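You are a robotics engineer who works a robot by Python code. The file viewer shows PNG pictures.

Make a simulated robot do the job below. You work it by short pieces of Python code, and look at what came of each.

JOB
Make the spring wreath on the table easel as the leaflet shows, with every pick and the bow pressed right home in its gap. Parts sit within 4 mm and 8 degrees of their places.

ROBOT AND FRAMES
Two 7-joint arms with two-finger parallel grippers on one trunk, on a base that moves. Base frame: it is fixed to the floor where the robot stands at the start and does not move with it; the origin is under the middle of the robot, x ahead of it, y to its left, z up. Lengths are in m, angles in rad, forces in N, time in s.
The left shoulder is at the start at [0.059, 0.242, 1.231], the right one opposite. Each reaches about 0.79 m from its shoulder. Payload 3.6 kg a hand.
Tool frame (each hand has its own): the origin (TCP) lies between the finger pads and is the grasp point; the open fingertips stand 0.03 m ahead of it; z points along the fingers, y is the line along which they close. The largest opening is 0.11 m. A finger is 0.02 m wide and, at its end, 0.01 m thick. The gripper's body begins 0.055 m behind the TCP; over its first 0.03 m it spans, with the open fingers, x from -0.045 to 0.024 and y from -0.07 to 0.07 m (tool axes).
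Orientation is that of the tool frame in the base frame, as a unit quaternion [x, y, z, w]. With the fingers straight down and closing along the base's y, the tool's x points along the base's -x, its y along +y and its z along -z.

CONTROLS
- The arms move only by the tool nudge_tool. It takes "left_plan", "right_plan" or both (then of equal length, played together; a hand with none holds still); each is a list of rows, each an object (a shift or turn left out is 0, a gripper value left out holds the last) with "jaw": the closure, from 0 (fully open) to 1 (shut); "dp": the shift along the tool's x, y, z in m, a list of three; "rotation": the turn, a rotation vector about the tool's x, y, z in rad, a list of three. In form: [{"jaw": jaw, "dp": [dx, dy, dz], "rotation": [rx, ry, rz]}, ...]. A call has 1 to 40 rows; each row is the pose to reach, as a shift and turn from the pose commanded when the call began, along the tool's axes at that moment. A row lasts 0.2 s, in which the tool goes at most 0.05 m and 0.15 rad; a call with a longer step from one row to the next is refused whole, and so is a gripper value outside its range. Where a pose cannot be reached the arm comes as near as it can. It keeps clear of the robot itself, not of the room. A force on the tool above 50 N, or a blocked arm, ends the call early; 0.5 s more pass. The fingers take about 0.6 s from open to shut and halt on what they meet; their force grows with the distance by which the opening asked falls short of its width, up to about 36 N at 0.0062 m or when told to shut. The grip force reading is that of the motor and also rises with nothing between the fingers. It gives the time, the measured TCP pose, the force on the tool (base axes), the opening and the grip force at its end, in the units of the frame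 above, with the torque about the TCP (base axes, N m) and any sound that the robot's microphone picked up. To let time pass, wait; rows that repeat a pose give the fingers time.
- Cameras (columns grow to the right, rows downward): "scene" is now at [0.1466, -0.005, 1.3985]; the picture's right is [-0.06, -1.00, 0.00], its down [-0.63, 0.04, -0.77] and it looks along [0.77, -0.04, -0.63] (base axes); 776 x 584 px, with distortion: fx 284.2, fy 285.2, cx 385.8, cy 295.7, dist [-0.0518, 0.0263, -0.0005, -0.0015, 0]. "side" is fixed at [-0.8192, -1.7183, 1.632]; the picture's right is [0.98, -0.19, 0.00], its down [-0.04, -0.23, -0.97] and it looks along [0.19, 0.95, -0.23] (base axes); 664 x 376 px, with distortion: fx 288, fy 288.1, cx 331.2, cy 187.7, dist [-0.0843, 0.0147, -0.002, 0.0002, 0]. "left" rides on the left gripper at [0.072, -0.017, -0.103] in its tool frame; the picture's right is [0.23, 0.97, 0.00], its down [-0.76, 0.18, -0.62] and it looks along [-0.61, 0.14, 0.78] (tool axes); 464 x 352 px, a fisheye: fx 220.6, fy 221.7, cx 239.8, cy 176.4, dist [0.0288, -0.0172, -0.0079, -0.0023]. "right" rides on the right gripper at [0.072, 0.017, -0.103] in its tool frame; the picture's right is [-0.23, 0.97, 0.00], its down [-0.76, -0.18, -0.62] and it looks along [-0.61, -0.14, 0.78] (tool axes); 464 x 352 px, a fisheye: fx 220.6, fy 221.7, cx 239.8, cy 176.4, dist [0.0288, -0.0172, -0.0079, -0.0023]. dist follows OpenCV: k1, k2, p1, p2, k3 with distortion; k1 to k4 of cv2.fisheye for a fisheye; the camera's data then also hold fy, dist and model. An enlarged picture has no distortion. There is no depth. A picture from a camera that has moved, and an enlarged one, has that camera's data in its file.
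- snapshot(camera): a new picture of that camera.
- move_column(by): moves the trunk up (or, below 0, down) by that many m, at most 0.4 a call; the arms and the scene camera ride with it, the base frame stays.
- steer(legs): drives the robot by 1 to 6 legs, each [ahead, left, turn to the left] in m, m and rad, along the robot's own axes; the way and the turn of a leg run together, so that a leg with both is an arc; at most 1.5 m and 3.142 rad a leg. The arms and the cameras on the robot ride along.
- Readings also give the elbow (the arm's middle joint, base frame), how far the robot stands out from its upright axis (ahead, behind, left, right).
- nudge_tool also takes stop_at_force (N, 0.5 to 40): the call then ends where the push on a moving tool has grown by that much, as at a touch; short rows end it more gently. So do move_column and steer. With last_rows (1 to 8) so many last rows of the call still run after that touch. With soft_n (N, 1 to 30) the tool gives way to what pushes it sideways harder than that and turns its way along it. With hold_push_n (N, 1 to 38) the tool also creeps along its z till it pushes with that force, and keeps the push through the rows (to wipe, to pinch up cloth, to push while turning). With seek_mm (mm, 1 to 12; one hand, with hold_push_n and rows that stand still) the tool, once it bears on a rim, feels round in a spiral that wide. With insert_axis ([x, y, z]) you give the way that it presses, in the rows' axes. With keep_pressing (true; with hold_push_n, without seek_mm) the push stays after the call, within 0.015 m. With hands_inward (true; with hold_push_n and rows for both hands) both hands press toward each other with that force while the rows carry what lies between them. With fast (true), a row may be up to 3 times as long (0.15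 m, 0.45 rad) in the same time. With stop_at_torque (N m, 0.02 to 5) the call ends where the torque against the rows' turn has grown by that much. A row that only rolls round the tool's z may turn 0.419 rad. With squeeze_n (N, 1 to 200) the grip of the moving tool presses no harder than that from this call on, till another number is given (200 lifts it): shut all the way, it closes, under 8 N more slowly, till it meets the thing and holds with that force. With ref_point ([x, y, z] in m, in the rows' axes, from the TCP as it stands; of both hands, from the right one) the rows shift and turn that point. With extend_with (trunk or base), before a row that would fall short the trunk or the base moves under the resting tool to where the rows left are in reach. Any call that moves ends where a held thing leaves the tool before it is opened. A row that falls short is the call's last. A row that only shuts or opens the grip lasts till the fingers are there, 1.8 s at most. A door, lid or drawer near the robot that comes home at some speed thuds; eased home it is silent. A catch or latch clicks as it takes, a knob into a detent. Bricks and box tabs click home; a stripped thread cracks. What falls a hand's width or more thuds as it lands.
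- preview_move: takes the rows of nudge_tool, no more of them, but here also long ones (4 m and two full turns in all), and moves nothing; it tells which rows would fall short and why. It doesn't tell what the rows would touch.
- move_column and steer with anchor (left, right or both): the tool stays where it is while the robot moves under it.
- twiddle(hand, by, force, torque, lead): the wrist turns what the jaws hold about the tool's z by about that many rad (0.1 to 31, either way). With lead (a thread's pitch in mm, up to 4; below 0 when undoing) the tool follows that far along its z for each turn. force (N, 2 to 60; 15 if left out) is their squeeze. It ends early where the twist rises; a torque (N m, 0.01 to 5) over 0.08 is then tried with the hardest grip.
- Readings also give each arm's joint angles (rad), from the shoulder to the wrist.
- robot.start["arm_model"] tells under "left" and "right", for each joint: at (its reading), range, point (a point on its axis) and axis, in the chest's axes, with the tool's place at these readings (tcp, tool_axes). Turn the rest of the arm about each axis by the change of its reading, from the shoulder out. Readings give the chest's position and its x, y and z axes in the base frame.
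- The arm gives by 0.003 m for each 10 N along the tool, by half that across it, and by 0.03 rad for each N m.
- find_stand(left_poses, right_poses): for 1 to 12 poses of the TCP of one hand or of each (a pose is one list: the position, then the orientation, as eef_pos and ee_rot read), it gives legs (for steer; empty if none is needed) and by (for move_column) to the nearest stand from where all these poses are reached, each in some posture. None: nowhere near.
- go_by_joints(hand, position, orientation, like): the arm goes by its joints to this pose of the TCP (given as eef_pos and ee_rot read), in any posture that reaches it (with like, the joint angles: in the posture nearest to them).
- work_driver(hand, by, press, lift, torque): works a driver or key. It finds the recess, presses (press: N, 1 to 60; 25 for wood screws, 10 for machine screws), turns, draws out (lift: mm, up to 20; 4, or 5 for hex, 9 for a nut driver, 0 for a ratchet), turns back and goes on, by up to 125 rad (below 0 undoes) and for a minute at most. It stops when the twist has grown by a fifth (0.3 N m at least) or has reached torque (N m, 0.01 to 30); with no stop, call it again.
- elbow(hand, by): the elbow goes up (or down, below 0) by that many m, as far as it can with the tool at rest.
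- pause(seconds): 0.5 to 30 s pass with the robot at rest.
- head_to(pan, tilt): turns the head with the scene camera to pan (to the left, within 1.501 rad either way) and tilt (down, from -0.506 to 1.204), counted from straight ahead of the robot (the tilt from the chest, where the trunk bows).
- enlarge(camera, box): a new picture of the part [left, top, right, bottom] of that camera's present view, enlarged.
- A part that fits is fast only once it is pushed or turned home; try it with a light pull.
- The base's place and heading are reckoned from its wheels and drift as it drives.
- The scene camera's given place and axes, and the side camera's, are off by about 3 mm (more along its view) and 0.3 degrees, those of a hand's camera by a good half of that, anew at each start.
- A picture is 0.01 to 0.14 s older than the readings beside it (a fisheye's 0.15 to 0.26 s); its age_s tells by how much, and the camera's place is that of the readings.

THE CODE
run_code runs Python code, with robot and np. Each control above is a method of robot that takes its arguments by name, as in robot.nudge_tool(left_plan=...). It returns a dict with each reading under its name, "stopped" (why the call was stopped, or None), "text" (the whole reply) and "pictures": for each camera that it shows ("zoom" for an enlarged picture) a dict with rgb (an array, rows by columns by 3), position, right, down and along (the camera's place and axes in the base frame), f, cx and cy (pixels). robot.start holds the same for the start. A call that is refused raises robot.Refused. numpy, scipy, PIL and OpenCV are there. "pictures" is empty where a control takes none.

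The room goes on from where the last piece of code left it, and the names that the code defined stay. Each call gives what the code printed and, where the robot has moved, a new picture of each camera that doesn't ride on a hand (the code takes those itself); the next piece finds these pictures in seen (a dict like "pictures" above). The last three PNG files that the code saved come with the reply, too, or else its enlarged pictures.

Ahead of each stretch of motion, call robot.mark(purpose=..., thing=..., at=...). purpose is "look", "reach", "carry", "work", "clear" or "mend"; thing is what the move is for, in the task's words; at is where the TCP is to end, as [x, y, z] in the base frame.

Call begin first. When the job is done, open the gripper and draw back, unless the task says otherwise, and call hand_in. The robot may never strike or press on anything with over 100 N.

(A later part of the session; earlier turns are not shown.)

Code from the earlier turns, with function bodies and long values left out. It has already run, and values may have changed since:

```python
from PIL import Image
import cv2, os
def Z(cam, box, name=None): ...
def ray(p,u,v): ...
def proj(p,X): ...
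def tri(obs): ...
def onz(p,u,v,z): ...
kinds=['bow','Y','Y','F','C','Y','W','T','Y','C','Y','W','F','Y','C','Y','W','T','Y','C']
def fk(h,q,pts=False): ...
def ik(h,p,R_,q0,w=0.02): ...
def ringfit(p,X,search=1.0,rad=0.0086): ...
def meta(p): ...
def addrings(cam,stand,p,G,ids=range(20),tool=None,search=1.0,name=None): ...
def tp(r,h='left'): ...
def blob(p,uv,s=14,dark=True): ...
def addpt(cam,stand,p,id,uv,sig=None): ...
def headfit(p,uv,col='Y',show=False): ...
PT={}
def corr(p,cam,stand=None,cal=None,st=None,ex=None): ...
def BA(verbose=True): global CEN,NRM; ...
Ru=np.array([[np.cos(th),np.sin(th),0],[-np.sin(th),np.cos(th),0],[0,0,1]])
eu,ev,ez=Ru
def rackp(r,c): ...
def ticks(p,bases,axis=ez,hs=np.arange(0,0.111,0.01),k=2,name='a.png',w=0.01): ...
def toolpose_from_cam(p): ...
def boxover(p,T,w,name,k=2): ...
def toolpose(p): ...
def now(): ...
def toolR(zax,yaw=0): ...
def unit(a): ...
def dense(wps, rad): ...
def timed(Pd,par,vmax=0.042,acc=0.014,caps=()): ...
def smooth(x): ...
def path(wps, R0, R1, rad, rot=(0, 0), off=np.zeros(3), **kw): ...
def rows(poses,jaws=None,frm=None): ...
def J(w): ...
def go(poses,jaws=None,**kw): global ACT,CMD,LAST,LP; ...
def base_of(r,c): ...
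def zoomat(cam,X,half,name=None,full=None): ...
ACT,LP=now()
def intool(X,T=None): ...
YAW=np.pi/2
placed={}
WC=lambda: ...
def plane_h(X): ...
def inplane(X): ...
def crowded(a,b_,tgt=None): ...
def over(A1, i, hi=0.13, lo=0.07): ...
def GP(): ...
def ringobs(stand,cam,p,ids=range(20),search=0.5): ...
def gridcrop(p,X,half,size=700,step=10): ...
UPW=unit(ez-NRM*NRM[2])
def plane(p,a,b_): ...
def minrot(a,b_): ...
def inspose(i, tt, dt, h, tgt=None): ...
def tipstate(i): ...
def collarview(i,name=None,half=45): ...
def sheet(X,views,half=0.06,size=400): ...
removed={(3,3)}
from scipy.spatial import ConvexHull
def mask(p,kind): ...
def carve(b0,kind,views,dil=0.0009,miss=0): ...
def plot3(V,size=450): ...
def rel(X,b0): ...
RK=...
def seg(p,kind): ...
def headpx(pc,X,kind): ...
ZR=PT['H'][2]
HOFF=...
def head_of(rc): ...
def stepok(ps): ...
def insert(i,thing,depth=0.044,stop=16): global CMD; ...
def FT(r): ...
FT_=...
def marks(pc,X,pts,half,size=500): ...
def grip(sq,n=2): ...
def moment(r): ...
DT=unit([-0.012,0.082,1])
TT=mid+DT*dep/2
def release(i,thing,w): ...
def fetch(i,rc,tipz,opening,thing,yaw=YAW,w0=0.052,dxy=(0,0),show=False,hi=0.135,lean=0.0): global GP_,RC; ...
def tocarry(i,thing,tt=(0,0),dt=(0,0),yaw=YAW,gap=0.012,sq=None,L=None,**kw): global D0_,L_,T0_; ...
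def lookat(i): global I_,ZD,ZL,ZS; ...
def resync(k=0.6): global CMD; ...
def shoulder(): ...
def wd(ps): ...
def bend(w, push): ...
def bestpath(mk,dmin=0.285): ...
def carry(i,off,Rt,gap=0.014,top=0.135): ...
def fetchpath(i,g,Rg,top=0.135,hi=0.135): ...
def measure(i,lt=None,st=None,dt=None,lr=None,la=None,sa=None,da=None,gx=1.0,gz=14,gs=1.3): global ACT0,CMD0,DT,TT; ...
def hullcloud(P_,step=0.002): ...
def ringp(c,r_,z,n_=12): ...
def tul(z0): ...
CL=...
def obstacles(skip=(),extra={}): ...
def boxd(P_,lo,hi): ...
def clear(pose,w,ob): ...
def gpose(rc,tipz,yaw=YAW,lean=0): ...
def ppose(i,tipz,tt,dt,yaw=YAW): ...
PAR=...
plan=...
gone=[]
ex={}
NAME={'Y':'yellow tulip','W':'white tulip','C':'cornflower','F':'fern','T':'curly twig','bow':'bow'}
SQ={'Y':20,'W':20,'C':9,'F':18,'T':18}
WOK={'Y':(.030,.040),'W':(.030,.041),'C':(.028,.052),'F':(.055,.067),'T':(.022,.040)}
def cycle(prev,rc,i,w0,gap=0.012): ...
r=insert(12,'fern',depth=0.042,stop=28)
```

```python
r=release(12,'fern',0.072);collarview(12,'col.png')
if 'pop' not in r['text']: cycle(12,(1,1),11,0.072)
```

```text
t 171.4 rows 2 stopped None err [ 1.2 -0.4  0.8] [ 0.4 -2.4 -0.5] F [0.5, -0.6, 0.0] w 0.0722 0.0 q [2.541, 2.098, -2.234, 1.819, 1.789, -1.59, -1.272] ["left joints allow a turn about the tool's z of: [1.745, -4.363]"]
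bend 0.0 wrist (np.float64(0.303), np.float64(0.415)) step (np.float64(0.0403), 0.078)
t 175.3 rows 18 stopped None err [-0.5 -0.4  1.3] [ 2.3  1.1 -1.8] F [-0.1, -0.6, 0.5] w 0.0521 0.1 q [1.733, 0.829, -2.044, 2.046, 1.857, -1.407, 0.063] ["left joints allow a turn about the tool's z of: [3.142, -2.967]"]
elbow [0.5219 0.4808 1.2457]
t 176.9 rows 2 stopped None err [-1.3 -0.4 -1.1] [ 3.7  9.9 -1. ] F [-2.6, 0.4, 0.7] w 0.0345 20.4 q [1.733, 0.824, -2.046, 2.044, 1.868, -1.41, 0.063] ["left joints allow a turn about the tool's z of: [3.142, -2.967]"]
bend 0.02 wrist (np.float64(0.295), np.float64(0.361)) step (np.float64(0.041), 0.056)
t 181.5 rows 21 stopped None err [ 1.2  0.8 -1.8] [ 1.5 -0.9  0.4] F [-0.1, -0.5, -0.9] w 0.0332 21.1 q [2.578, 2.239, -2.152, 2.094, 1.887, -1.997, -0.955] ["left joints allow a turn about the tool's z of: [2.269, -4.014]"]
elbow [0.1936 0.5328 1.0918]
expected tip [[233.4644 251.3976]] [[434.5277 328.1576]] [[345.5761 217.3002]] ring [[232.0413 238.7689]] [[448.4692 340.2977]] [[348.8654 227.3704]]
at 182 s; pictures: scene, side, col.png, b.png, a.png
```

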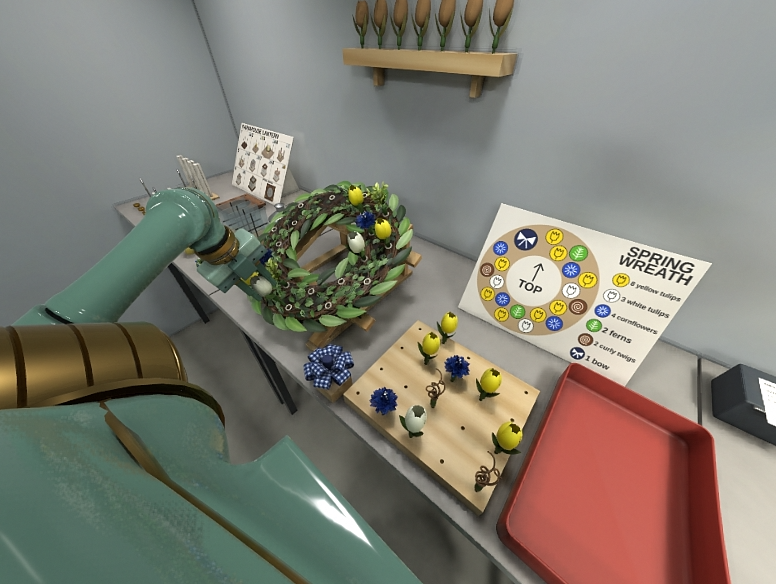

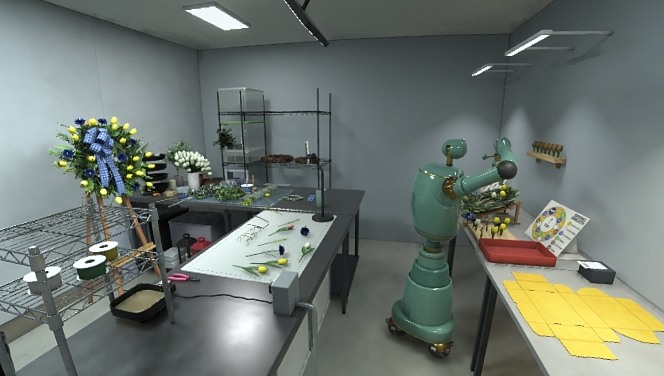

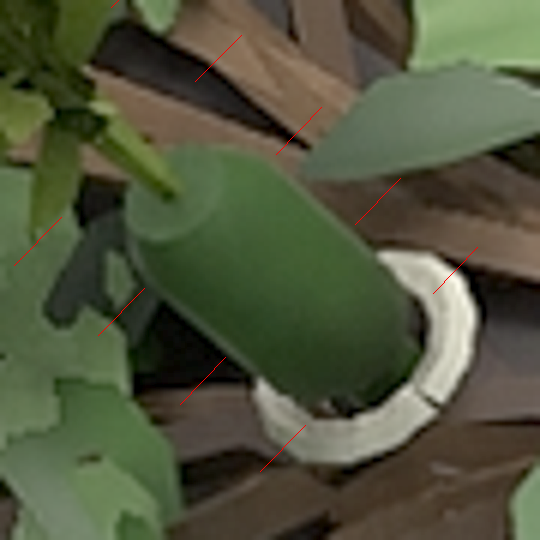

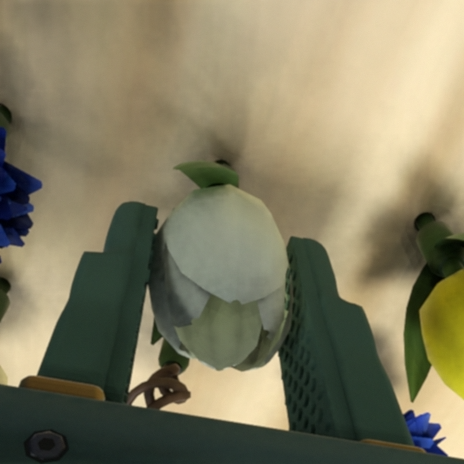

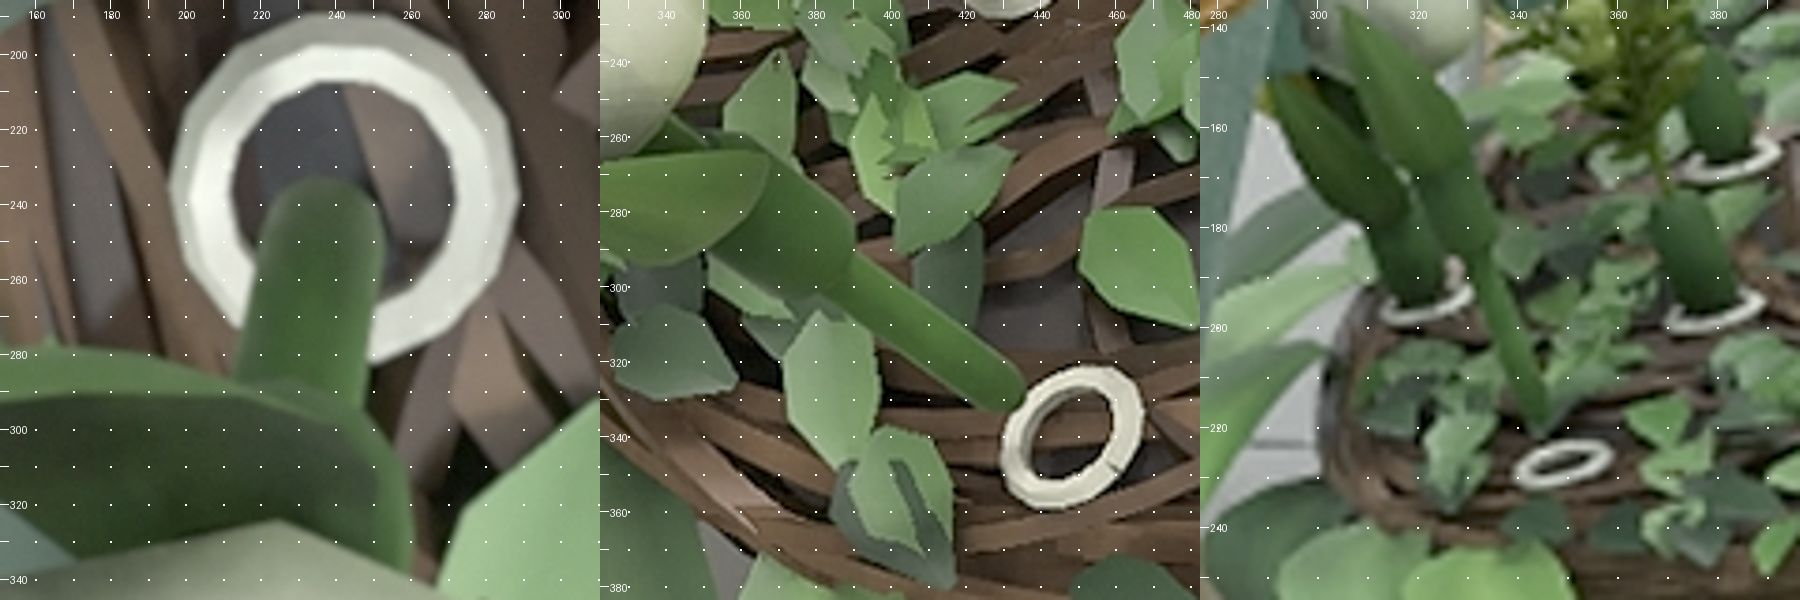

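```python
def finish(i,depth=0.043):
    kd=kinds[i];r=insert(i,NAME[kd],depth=depth,stop=28);print(moment(r))
    if 'snap' in r['text'] and 'pop' not in r['text'] and not r['stopped']:
        r=release(i,NAME[kd],PAR[kd][2]);collarview(i,'col.png');return 'pop' not in r['text']
    collarview(i,'col.png');return False
measure(11,lt=(237,242),st=(431.5,329),dt=(344,218.5),lr=(242.5,236),la=(231,284),sa=(366,280),da=(326,174))
if finish(11): cycle(11,(2,3),10,0.047)
```

```text
ring shift px [10.4587 -2.7689]
tip [  2.4   3.2 114.7] lean [0.012 0.072] L 114.4 res [ 0.1  0.1  0.   0.6  0.   0.7 -0.1  0.8 -0.  -0.  -0.9  1.1]
tip to ring [ 1.9 -0.8 -9.7]
t 184.3 rows 12 stopped None err [-4.7 -0.4  7.9] [11.3 -7.1  2.6] F [-8.1, 3.4, 18.3] w 0.0331 21.0 q [2.545, 2.196, -2.295, 2.033, 1.723, -1.756, -1.049] ["left joints allow a turn about the tool's z of: [1.92, -4.014]", 'heard: snap']
state [ 0.4 -0.5 33.1] push 20.3
(array([ -0.2,  -1.9, -20.2]), array([-0.06,  0.09,  0.  ]))
t 185.1 rows 2 stopped None err [-1.4 -1.5  0.6] [3.6 1.8 1.3] F [0.4, -0.6, 0.0] w 0.0471 0.0 q [2.527, 2.189, -2.279, 2.04, 1.74, -1.763, -1.04] ["left joints allow a turn about the tool's z of: [1.92, -4.014]"]
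bend 0.02 wrist (np.float64(0.294), np.float64(0.466)) step (np.float64(0.0418), 0.05)
t 189.5 rows 20 stopped None err [ 1.1  0.9 -0.8] [ 1.9  1.  -3. ] F [-0.1, 0.7, -0.2] w 0.051 0.0 q [1.721, 0.312, -2.039, 1.55, 2.079, -1.347, 0.003] ["left joints allow a turn about the tool's z of: [3.142, -3.316]"]
elbow [0.5928 0.336  1.2505]
t 191.0 rows 2 stopped None err [-1.4  1.4 -0.5] [ 3.9  8.3 -3.8] F [-2.9, 1.2, 0.0] w 0.0346 19.5 q [1.721, 0.312, -2.039, 1.552, 2.086, -1.353, 0.003] ["left joints allow a turn about the tool's z of: [3.142, -3.316]"]
bend 0.0 wrist (np.float64(0.308), np.float64(0.468)) step (np.float64(0.0415), 0.047)
t 195.7 rows 23 stopped None err [-0.6  0.6  0.9] [ 1.2  0.4 -2.9] F [0.0, -0.4, 0.2] w 0.0334 19.7 q [2.498, 1.958, -2.21, 2.047, 1.892, -1.787, -0.85] ["left joints allow a turn about the tool's z of: [2.269, -3.84]"]
elbow [0.237  0.567  1.1587]
expected tip [[230.8827 250.0195]] [[434.539  331.1938]] [[344.6419 216.2616]] ring [[234.8944 230.2835]] [[451.3424 346.306 ]] [[349.8539 229.2119]]
at 196 s; pictures: scene, side, col.png, b.png, a.png
```

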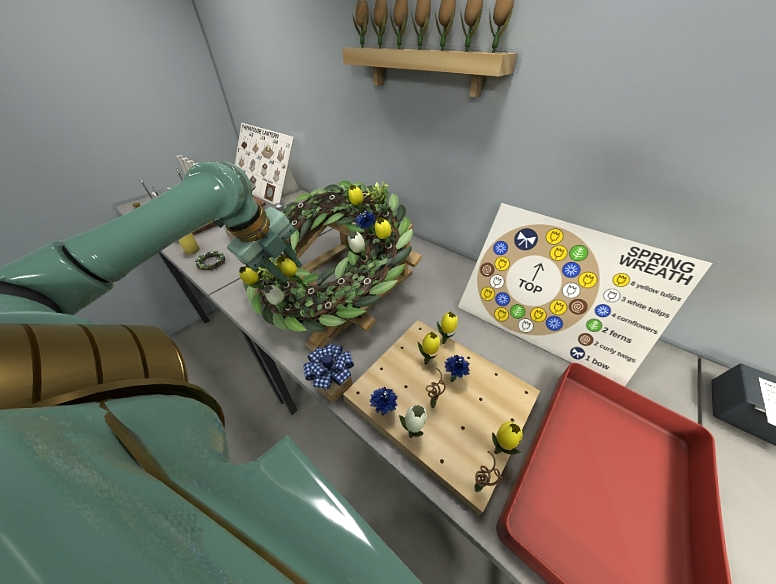

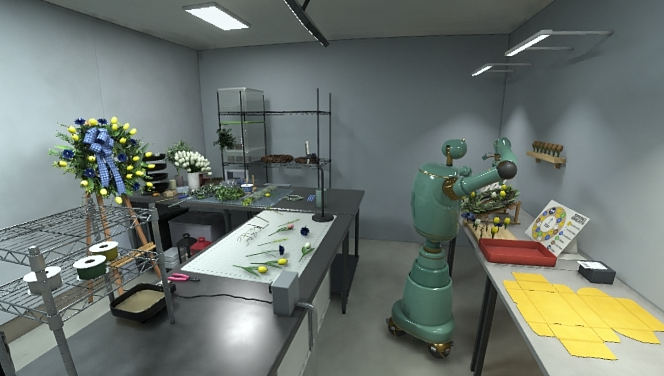

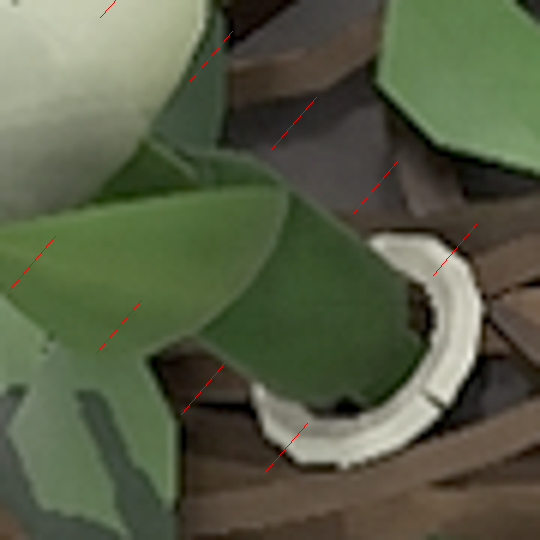

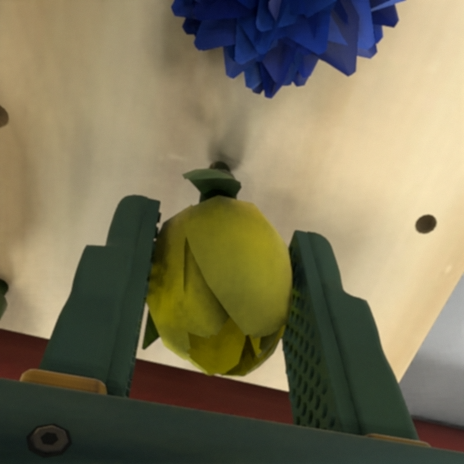

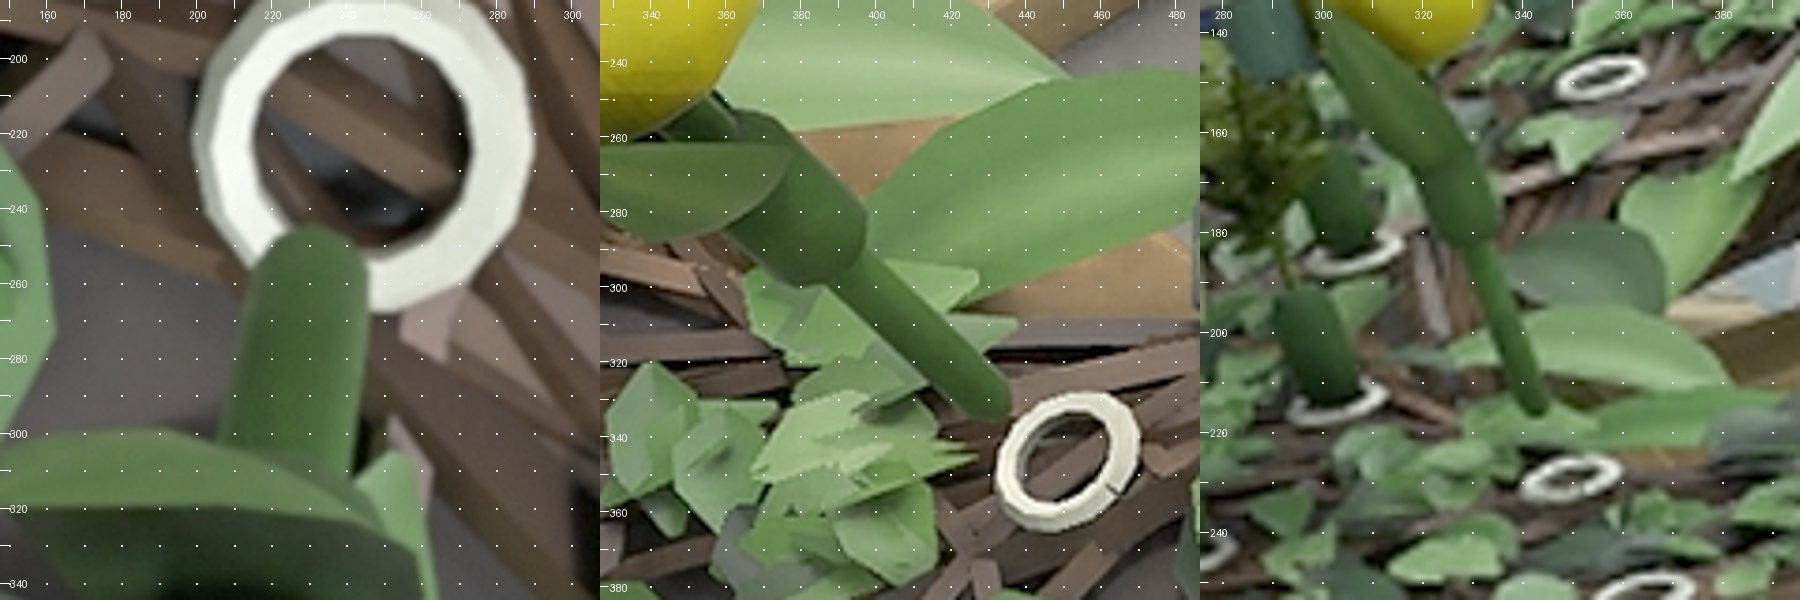

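```python
measure(10,lt=(230.5,254),st=(432,331.5),dt=(343,215.5),lr=(244.5,222.5),la=(224.5,299),sa=(374,274),da=(326.5,171))
PAR['C']=(0.041,0.060,0.059,YAW,0,(2.2,-2.3),(0.02,0))
if finish(10): cycle(10,(2,2),9,0.047)
```

```text
ring shift px [ 9.6056 -7.7835]
tip [ -0.3   2.6 109.7] lean [-0.013  0.059] L 112.1 res [-1.  -0.  -0.2  0.4 -0.2 -0.1  0.1  0.7 -0.3 -0.1 -0.8  0.4]
tip to ring [ -1.   -1.4 -15.6]
t 198.6 rows 12 stopped None err [-5.1 -1.1  8. ] [ 5.9  3.8 -1.9] F [-10.0, 5.1, 19.8] w 0.0339 20.6 q [2.147, 1.806, -2.164, 1.986, 1.707, -1.365, -0.932] ["left joints allow a turn about the tool's z of: [1.92, -3.84]", 'heard: snap']
state [-0.9 -1.7 34.1] push 22.6
(array([  1. ,  -3.6, -22.4]), array([-0.06, -0.1 ,  0.02]))
t 199.5 rows 2 stopped None err [-0.2  0.5  1.2] [ 5.4  1.5 -3.8] F [-0.9, -0.4, 0.5] w 0.0474 0.0 q [2.143, 1.82, -2.147, 2.0, 1.71, -1.379, -0.929] ["left joints allow a turn about the tool's z of: [2.094, -3.84]"]
bend 0.0 wrist (np.float64(0.31), np.float64(0.436)) step (np.float64(0.0417), 0.053)
t 203.3 rows 18 stopped None err [-0.7 -0.3 -1.1] [ 2.9 -4.2  1.1] F [0.0, 0.9, 0.3] w 0.0596 0.2 q [1.595, 0.562, -1.902, 1.721, 1.854, -1.438, 0.049] ["left joints allow a turn about the tool's z of: [3.142, -3.142]"]
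elbow [0.5624 0.4112 1.2134]
t 204.8 rows 3 stopped None err [ 1.7 -0.4 -1.6] [ 2.6 -4.   3. ] F [-0.2, 0.7, 0.5] w 0.0459 6.2 q [1.593, 0.56, -1.902, 1.716, 1.855, -1.438, 0.044] ["left joints allow a turn about the tool's z of: [3.142, -3.142]"]
bend 0.04 wrist (np.float64(0.285), np.float64(0.435)) step (np.float64(0.0409), 0.059)
t 209.2 rows 21 stopped None err [-0.7 -0.1 -0.2] [ 5.1  3.6 -3.6] F [-0.3, -1.5, 0.3] w 0.0338 6.1 q [2.325, 1.923, -2.224, 2.262, 1.691, -1.539, -0.705] ["left joints allow a turn about the tool's z of: [2.269, -3.665]"]
elbow [0.2324 0.5762 1.1786]
expected tip [[233.9313 251.6018]] [[431.1745 326.2999]] [[339.3659 222.959 ]] ring [[240.105  229.1868]] [[446.738  337.5958]] [[345.1824 234.8225]]
at 209 s; pictures: scene, side, col.png, b.png, a.png
```

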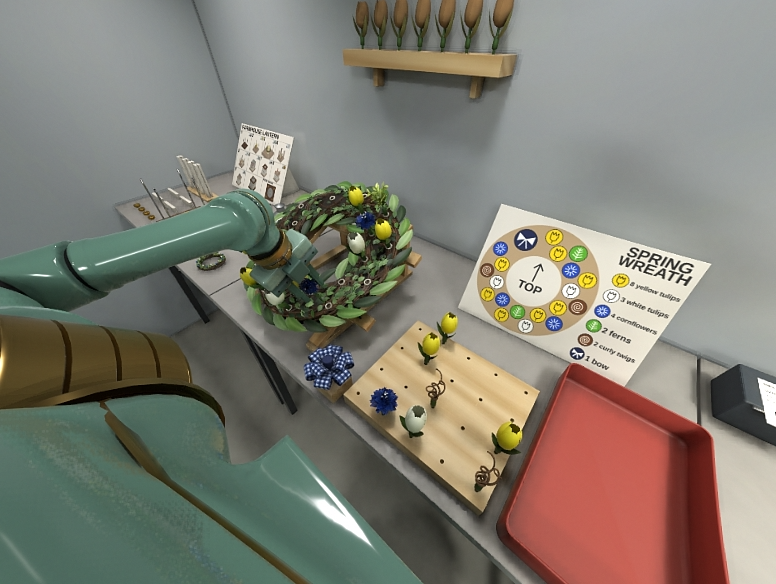

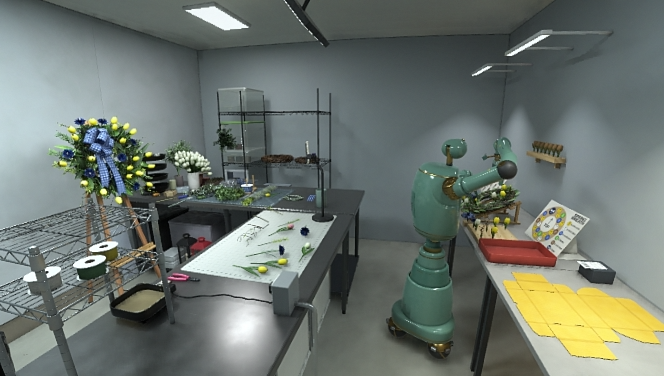

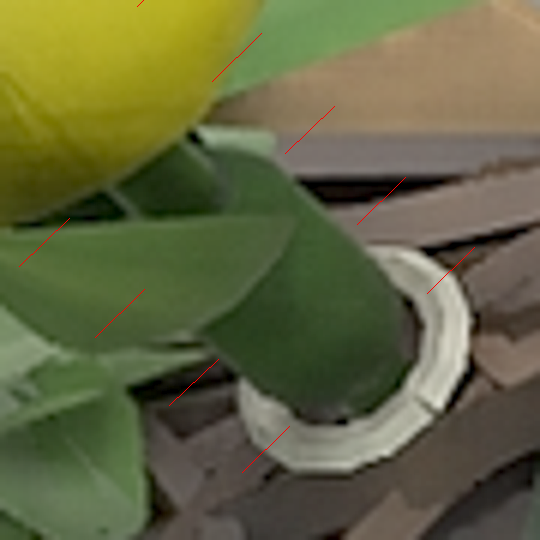

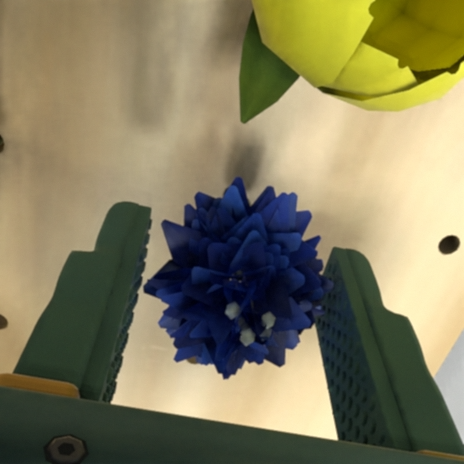

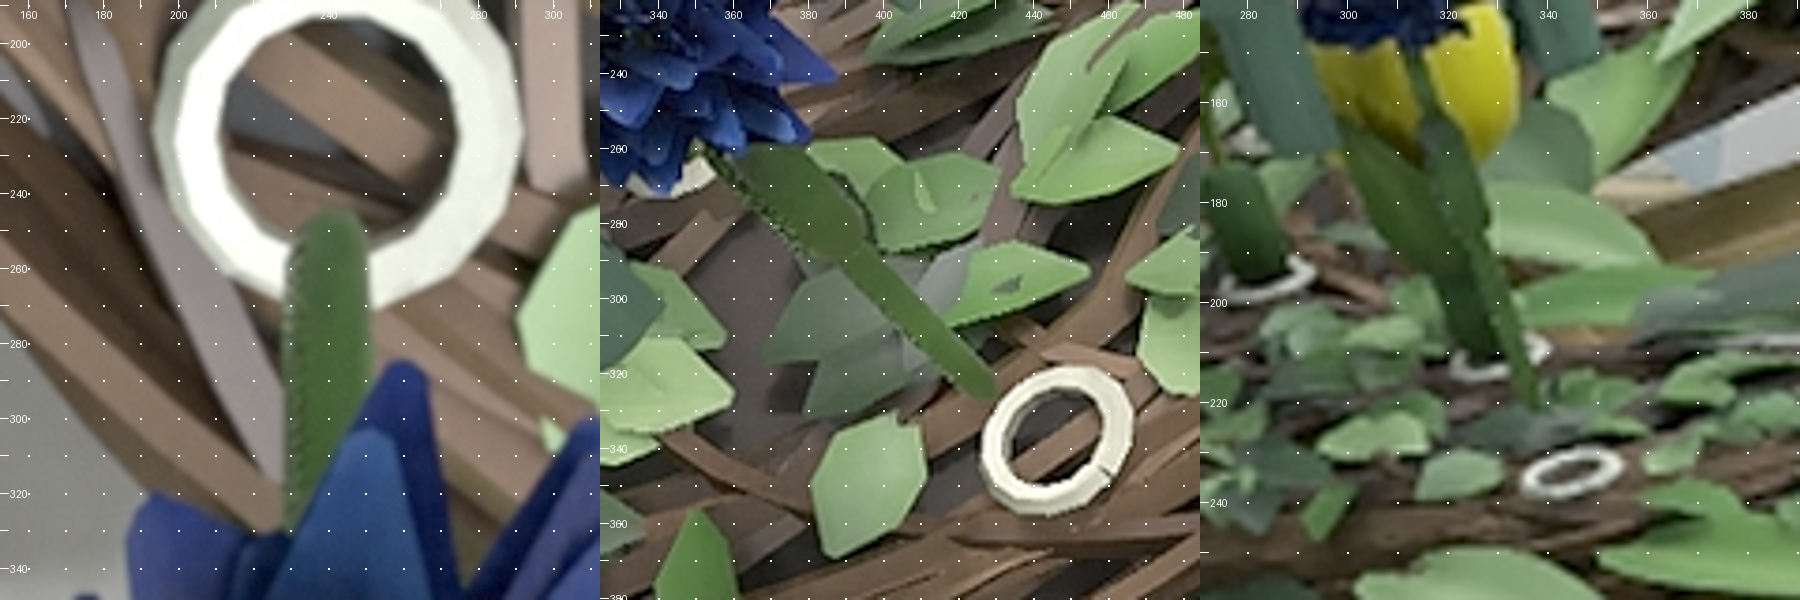

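```python
def finishC(i,depth=0.043):
    r=insert(i,'cornflower',depth=depth,stop=24);print(moment(r));k=0
    while 'heard' not in r['text'] and not r['stopped'] and k<3:
        k+=1;p_=inspose(i,TT,DT,-depth-0.0025*k);r=go([p_]);print(tipstate(i),moment(r))
    if 'snap' in r['text'] and 'pop' not in r['text'] and not r['stopped']:
        r=release(i,'cornflower',0.059);collarview(i,'col.png');return 'pop' not in r['text']
    collarview(i,'col.png');return False
measure(9,lt=(240,254),st=(427,324),dt=(336.5,220),lr=(242.5,223.5),la=(239.5,290),sa=(372,270),da=(317,163),gx=0.5)
if finishC(9): cycle(9,(1,4),8,0.059)
```

```text
ring shift px [ 2.395  -5.6868]
tip [ 2.1 -2.3 94.9] lean [ 0.02  -0.002] L 98.0 res [-1.2  0.  -0.  -1.9 -0.5  0.   0.7 -1.2  0.6  1.7 -0.2 -1.1]
tip to ring [  0.3  -1.  -15.2]
t 212.1 rows 12 stopped None err [ 0.8 -0.3  2.3] [ 5.2  0.4 -1. ] F [-1.6, 1.6, 4.0] w 0.0331 5.4 q [2.047, 1.752, -2.222, 2.152, 1.484, -1.161, -0.733] ["left joints allow a turn about the tool's z of: [2.269, -3.665]", 'heard: snap']
state [-0.2  2.3 41.3] push 4.5
(array([ 0.7, -0.3, -4.5]), array([-0.04, -0.02, -0.  ]))
t 213.1 rows 1 stopped None err [ 1.1 -0.2  1.7] [ 6.1  0.7 -1. ] F [0.8, -0.2, 0.1] w 0.0595 0.0 q [2.046, 1.752, -2.222, 2.154, 1.48, -1.161, -0.731] ["left joints allow a turn about the tool's z of: [2.269, -3.665]"]
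bend 0.06 wrist (np.float64(0.29), np.float64(0.435)) step (np.float64(0.0414), 0.06)
t 218.0 rows 20 stopped None err [ 0.   1.4 -1.7] [ 2.4  5.4 -0.1] F [0.5, 0.5, 0.1] w 0.054 0.0 q [1.616, 0.213, -1.895, 1.723, 1.96, -1.485, 0.386] ["left joints allow a turn about the tool's z of: [3.491, -3.142]"]
elbow [0.5982 0.3055 1.2211]
t 219.7 rows 2 stopped None err [-0.2 -0.3 -1.2] [ 4.8  4.9 -2.1] F [-1.7, 3.0, 2.3] w 0.0344 21.3 q [1.616, 0.211, -1.897, 1.724, 1.96, -1.487, 0.389] ["left joints allow a turn about the tool's z of: [3.491, -3.142]"]
bend 0.0 wrist (np.float64(0.299), np.float64(0.433)) step (np.float64(0.0384), 0.045)
t 224.6 rows 24 stopped None err [0.6 0.8 0.5] [0.1 5.2 0.5] F [0.3, 0.2, 0.3] w 0.0337 19.3 q [1.988, 1.637, -1.852, 2.03, 1.887, -1.536, -0.7] ["left joints allow a turn about the tool's z of: [2.269, -3.665]"]
elbow [0.3022 0.5846 1.2377]
expected tip [[230.9904 251.9874]] [[425.9455 332.4519]] [[345.8261 219.3154]] ring [[232.5129 234.5644]] [[439.1144 348.8074]] [[350.3945 231.9377]]
at 225 s; pictures: scene, side, col.png, b.png, a.png
```

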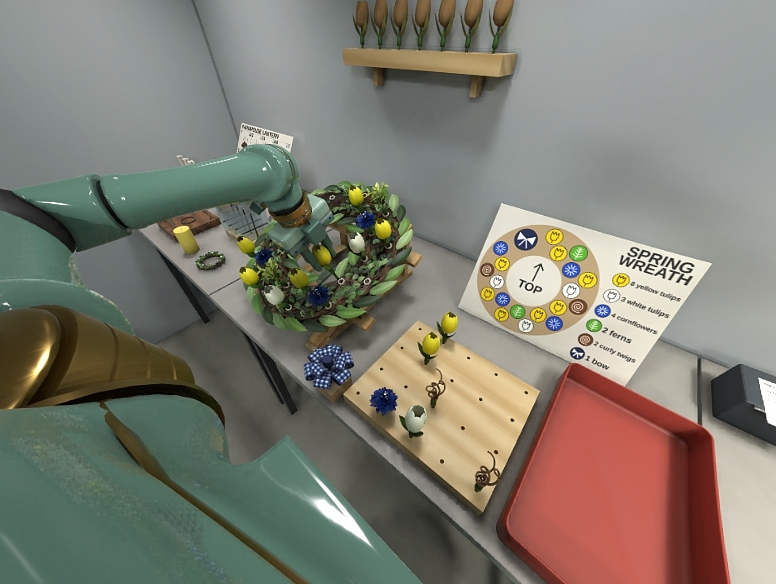

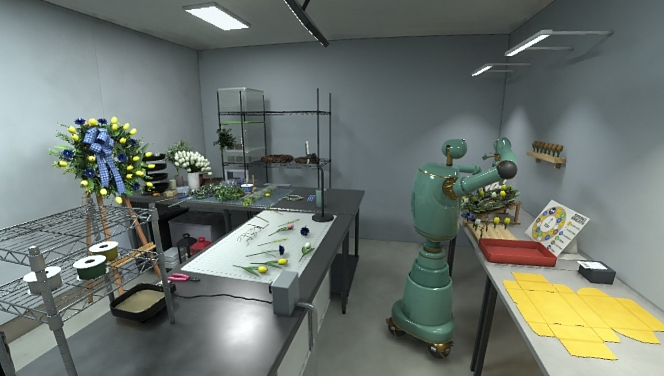

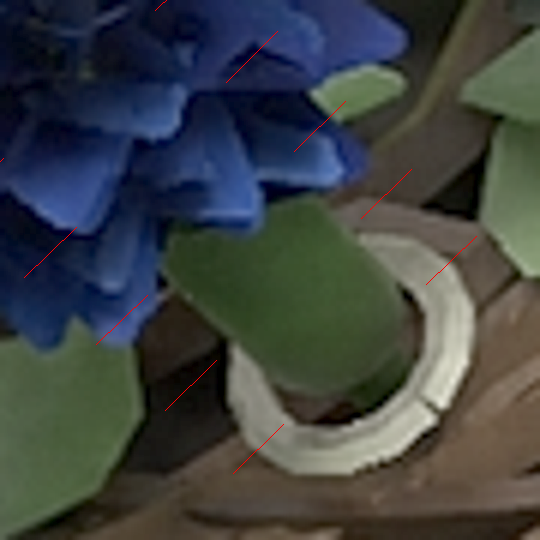

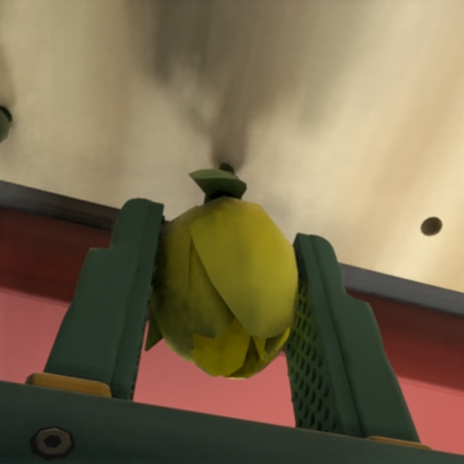

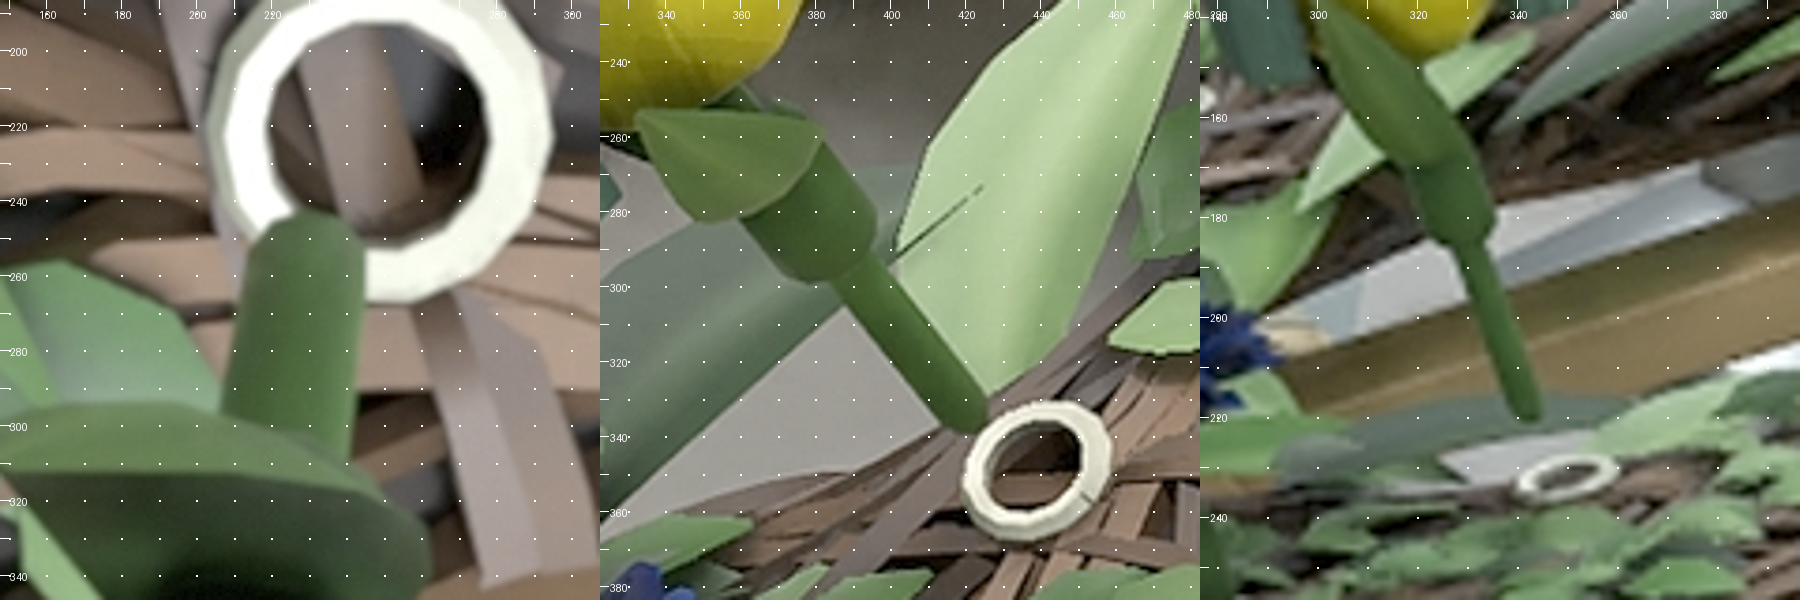

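```python
_path=path
def path(wps,R0,R1,rad,rot=(0,0),off=np.zeros(3),vmax=0.042,**kw):
    for k in range(12):
        ps=_path(wps,R0,R1,rad,rot=rot,off=off,vmax=vmax*0.92**k,**kw);s=stepok(ps)
        if s[0]<0.048 and s[1]<0.142: break
    return ps
measure(8,lt=(229.5,251),st=(422,335.5),dt=(342.5,219.5),lr=(248.5,222.5),la=(224,295),sa=(374,275),da=(325.5,173))
PAR['T']=(0.058,0.050,0.044,np.pi,0,(-1,2),(0,0))
if finish(8):
    resync(0.5)
    if fetch(8,(0,4),0.058,0.052,'curly twig',yaw=np.pi,w0=0.047):
        zoomat('left',head_of(RC)-ez*0.02,90,full=LP,name='a.png')
        if np.linalg.norm(LAST['left_ft_force'])<3.5:
            r=grip(16,3);print(r['left_torque']);zoomat('left',head_of(RC)-ez*0.02,90,full=LP,name='b.png')
```

```text
ring shift px [ 15.9871 -12.0644]
tip [ -0.5   1.2 108.8] lean [-0.02   0.062] L 111.1 res [-0.9  0.3 -0.1  0.2 -0.3  0.7  0.5  0.6  0.4 -0.  -1.2  0.5]
tip to ring [ -0.9  -2.4 -14.7]
t 227.5 rows 12 stopped None err [-6.  -1.1  6.5] [ 5.8  2.9 -1.1] F [-10.8, 4.7, 17.8] w 0.0339 19.3 q [1.881, 1.555, -1.918, 1.976, 1.712, -1.335, -0.707] ["left joints allow a turn about the tool's z of: [2.269, -3.665]", 'heard: snap']
state [-1.  -2.9 34.7] push 21.0
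(array([  0.4,  -4.8, -20.8]), array([-0.16, -0.03,  0.01]))
t 228.4 rows 2 stopped None err [-0.5 -0.3 -0.8] [ 4.8  2.7 -2.2] F [-0.1, 0.8, 1.1] w 0.0466 0.1 q [1.883, 1.562, -1.911, 1.986, 1.714, -1.344, -0.7] ["left joints allow a turn about the tool's z of: [2.269, -3.665]"]
bend 0.06 wrist (np.float64(0.295), np.float64(0.376)) step (np.float64(0.0272), 0.134)
t 234.0 rows 26 stopped None err [ 0.5 -2.5 -0.1] [ 0.9 -1.7 -2.7] F [-0.3, 0.0, 0.1] w 0.0514 0.0 q [1.559, 0.229, -1.873, 2.033, 1.792, -1.588, -0.812] ["left joints allow a turn about the tool's z of: [2.269, -3.84]"]
elbow [0.5932 0.3108 1.2025]
t 236.4 rows 3 stopped None err [2.1 0.  0.5] [12.7 -3.5 -4.8] F [1.3, 3.3, -0.2] w 0.0241 13.9 q [1.566, 0.225, -1.878, 2.033, 1.803, -1.595, -0.806] ["left joints allow a turn about the tool's z of: [2.269, -3.84]"]
[0.36, -0.2, -0.04]
at 236 s; pictures: scene, side, col.png, a.png, b.png
```

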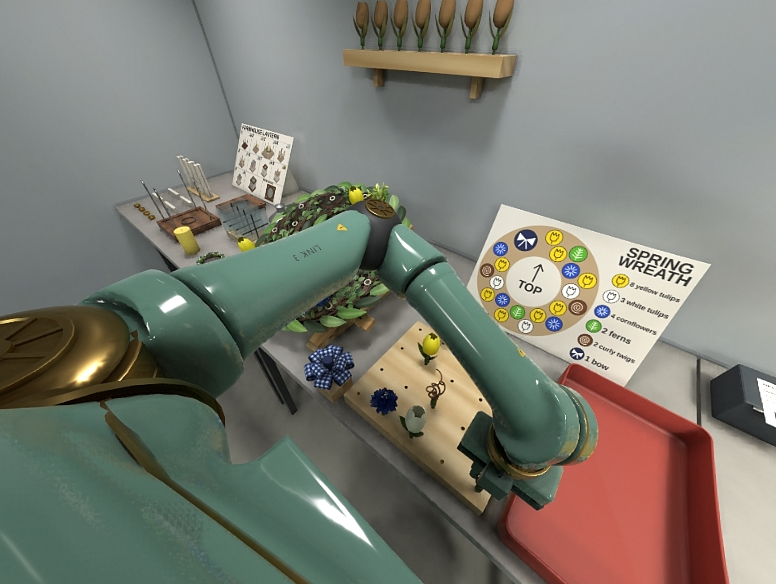

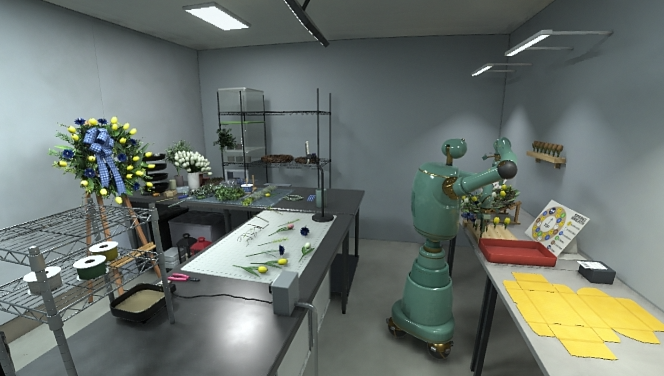

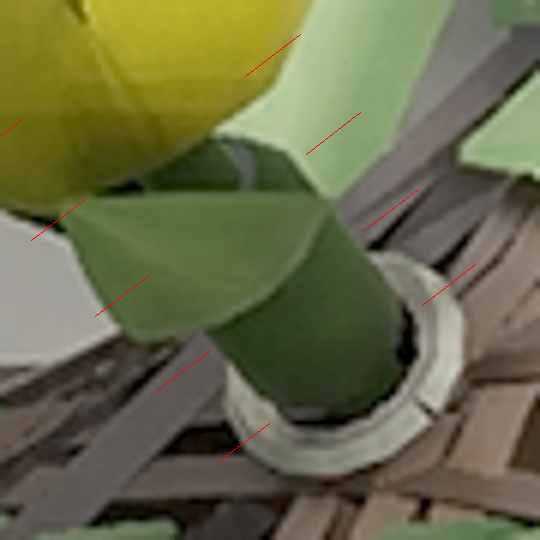

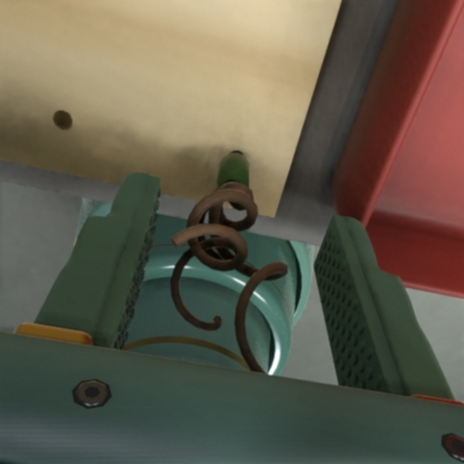

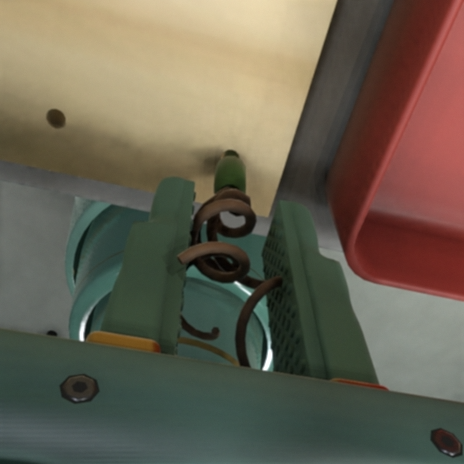

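```python
if tocarry(7,'curly twig',tt=(-1,4),dt=(0,0.03),yaw=np.pi,gap=0.014):
    lookat(7);resync(0.6);zoomat('left',PT[7]+NRM*0.08,90,full=LP,name='b.png');Image.fromarray(ZS['rgb']).save('c.png')
```

```text
bend 0.04 wrist (np.float64(0.294), np.float64(0.362)) step (np.float64(0.0385), 0.049)
t 237.8 rows 23 stopped stopped in row 5 (left hand): the held thing left the tool; the commanded pose is now the measured one err [-120.7 -399.2  -97.2] [-31.2 415.7 -12.2] F [-0.7, 0.3, 0.5] w 0.0032 0.1 q [1.7, 0.241, -1.812, 2.101, 1.95, -1.613, -0.782] ["left joints allow a turn about the tool's z of: [2.793, -4.887]", 'stopped in row 5 (left hand): the held thing left the tool; the commanded pose is now the measured one']
elbow [0.5962 0.317  1.2482]
at 238 s; pictures: scene, side
```

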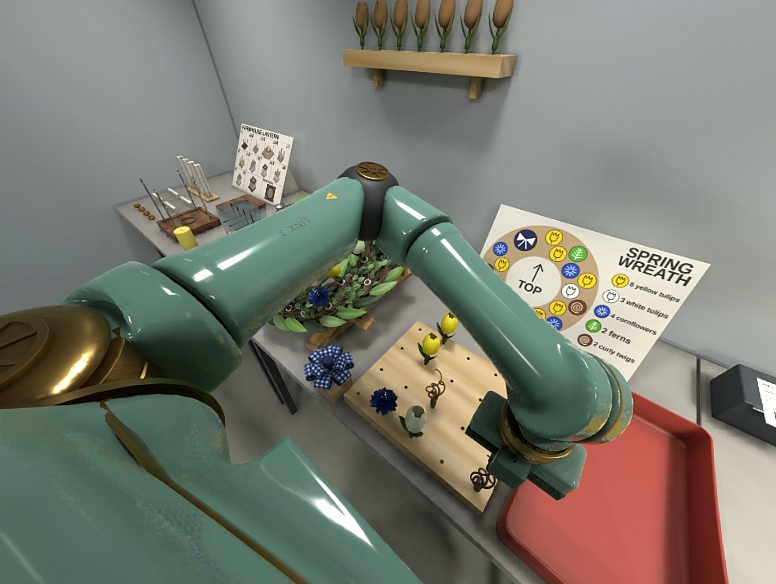

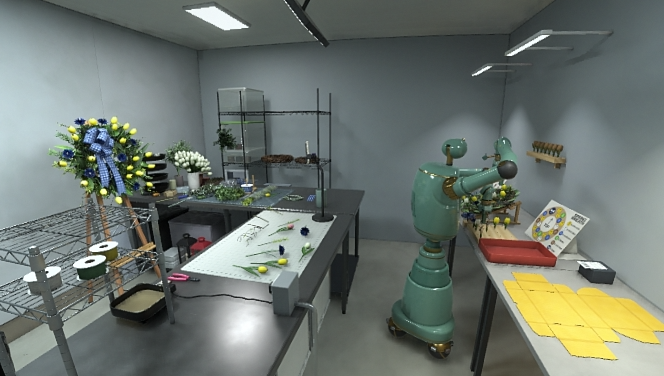

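```python
removed.discard((0,4));CMD=ACT;print(Ru@ACT[0],ACT[0][2]-ZR,LAST['left_gripper_width'])
b0=base_of(0,4)
zu0=zoomat('left',b0+ez*0.07,70,name='a.png')
zu1=zoomat('scene',b0+ez*0.05,(65,49));zu2=zoomat('right',b0+ez*0.06,38);zu3=zoomat('side',b0+ez*0.07,(30,17),name='c.png')
im,_=sheet(b0+ez*0.06,[('scene',1,zu1),('right',1,zu2),('side',1,zu3),('left',1,zu0)],size=450,half=0.07);im.save('b.png')
```

```text
[0.5425 0.0399 0.9944] 0.14298693231628012 0.0032
at 238 s; pictures: a.png, c.png, b.png
```

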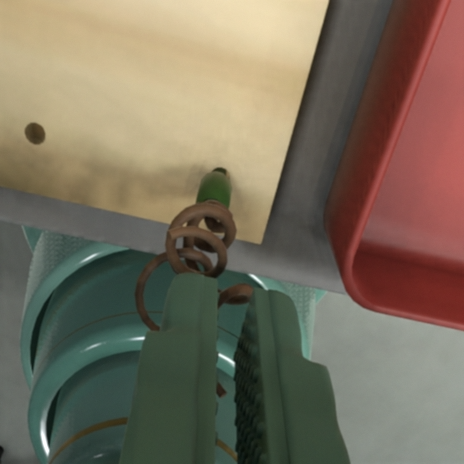

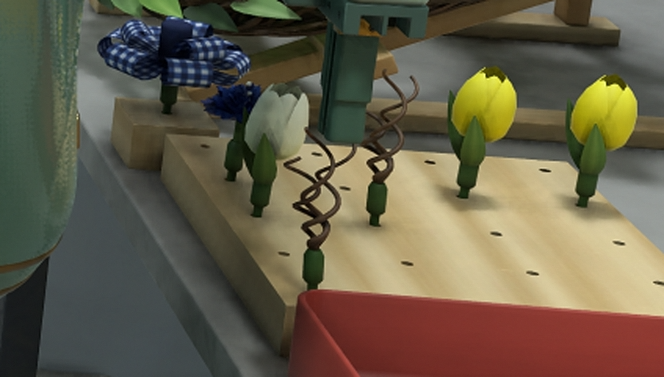

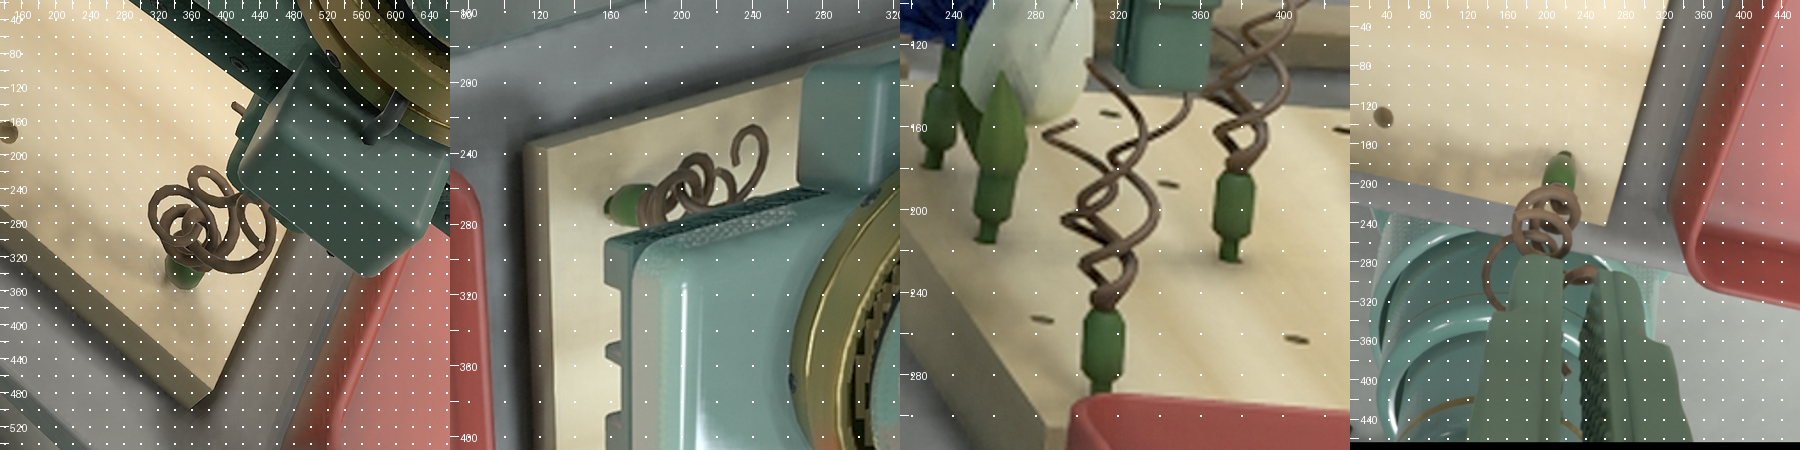

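```python
fs=sorted(os.listdir('pics'));print(len(fs),fs[-30:])
im=Image.open('pics/'+[f for f in fs if 'zoom' in f][-1]);print(im.info)
```

```text
1098 ['610_left.json', '610_left.png', '611_zoom.json', '611_zoom.png', '612_scene.json', '612_scene.png', '612_side.json', '612_side.png', '615_left.json', '615_left.png', '616_scene.json', '616_scene.png', '616_side.json', '616_side.png', '617_left.json', '617_left.png', '618_zoom.json', '618_zoom.png', '619_scene.json', '619_scene.png', '620_zoom.json', '620_zoom.png', '621_right.json', '621_right.png', '622_zoom.json', '622_zoom.png', '623_side.json', '623_side.png', '624_zoom.json', '624_zoom.png']
{}
at 238 s; pictures: none, as the robot has not moved
```

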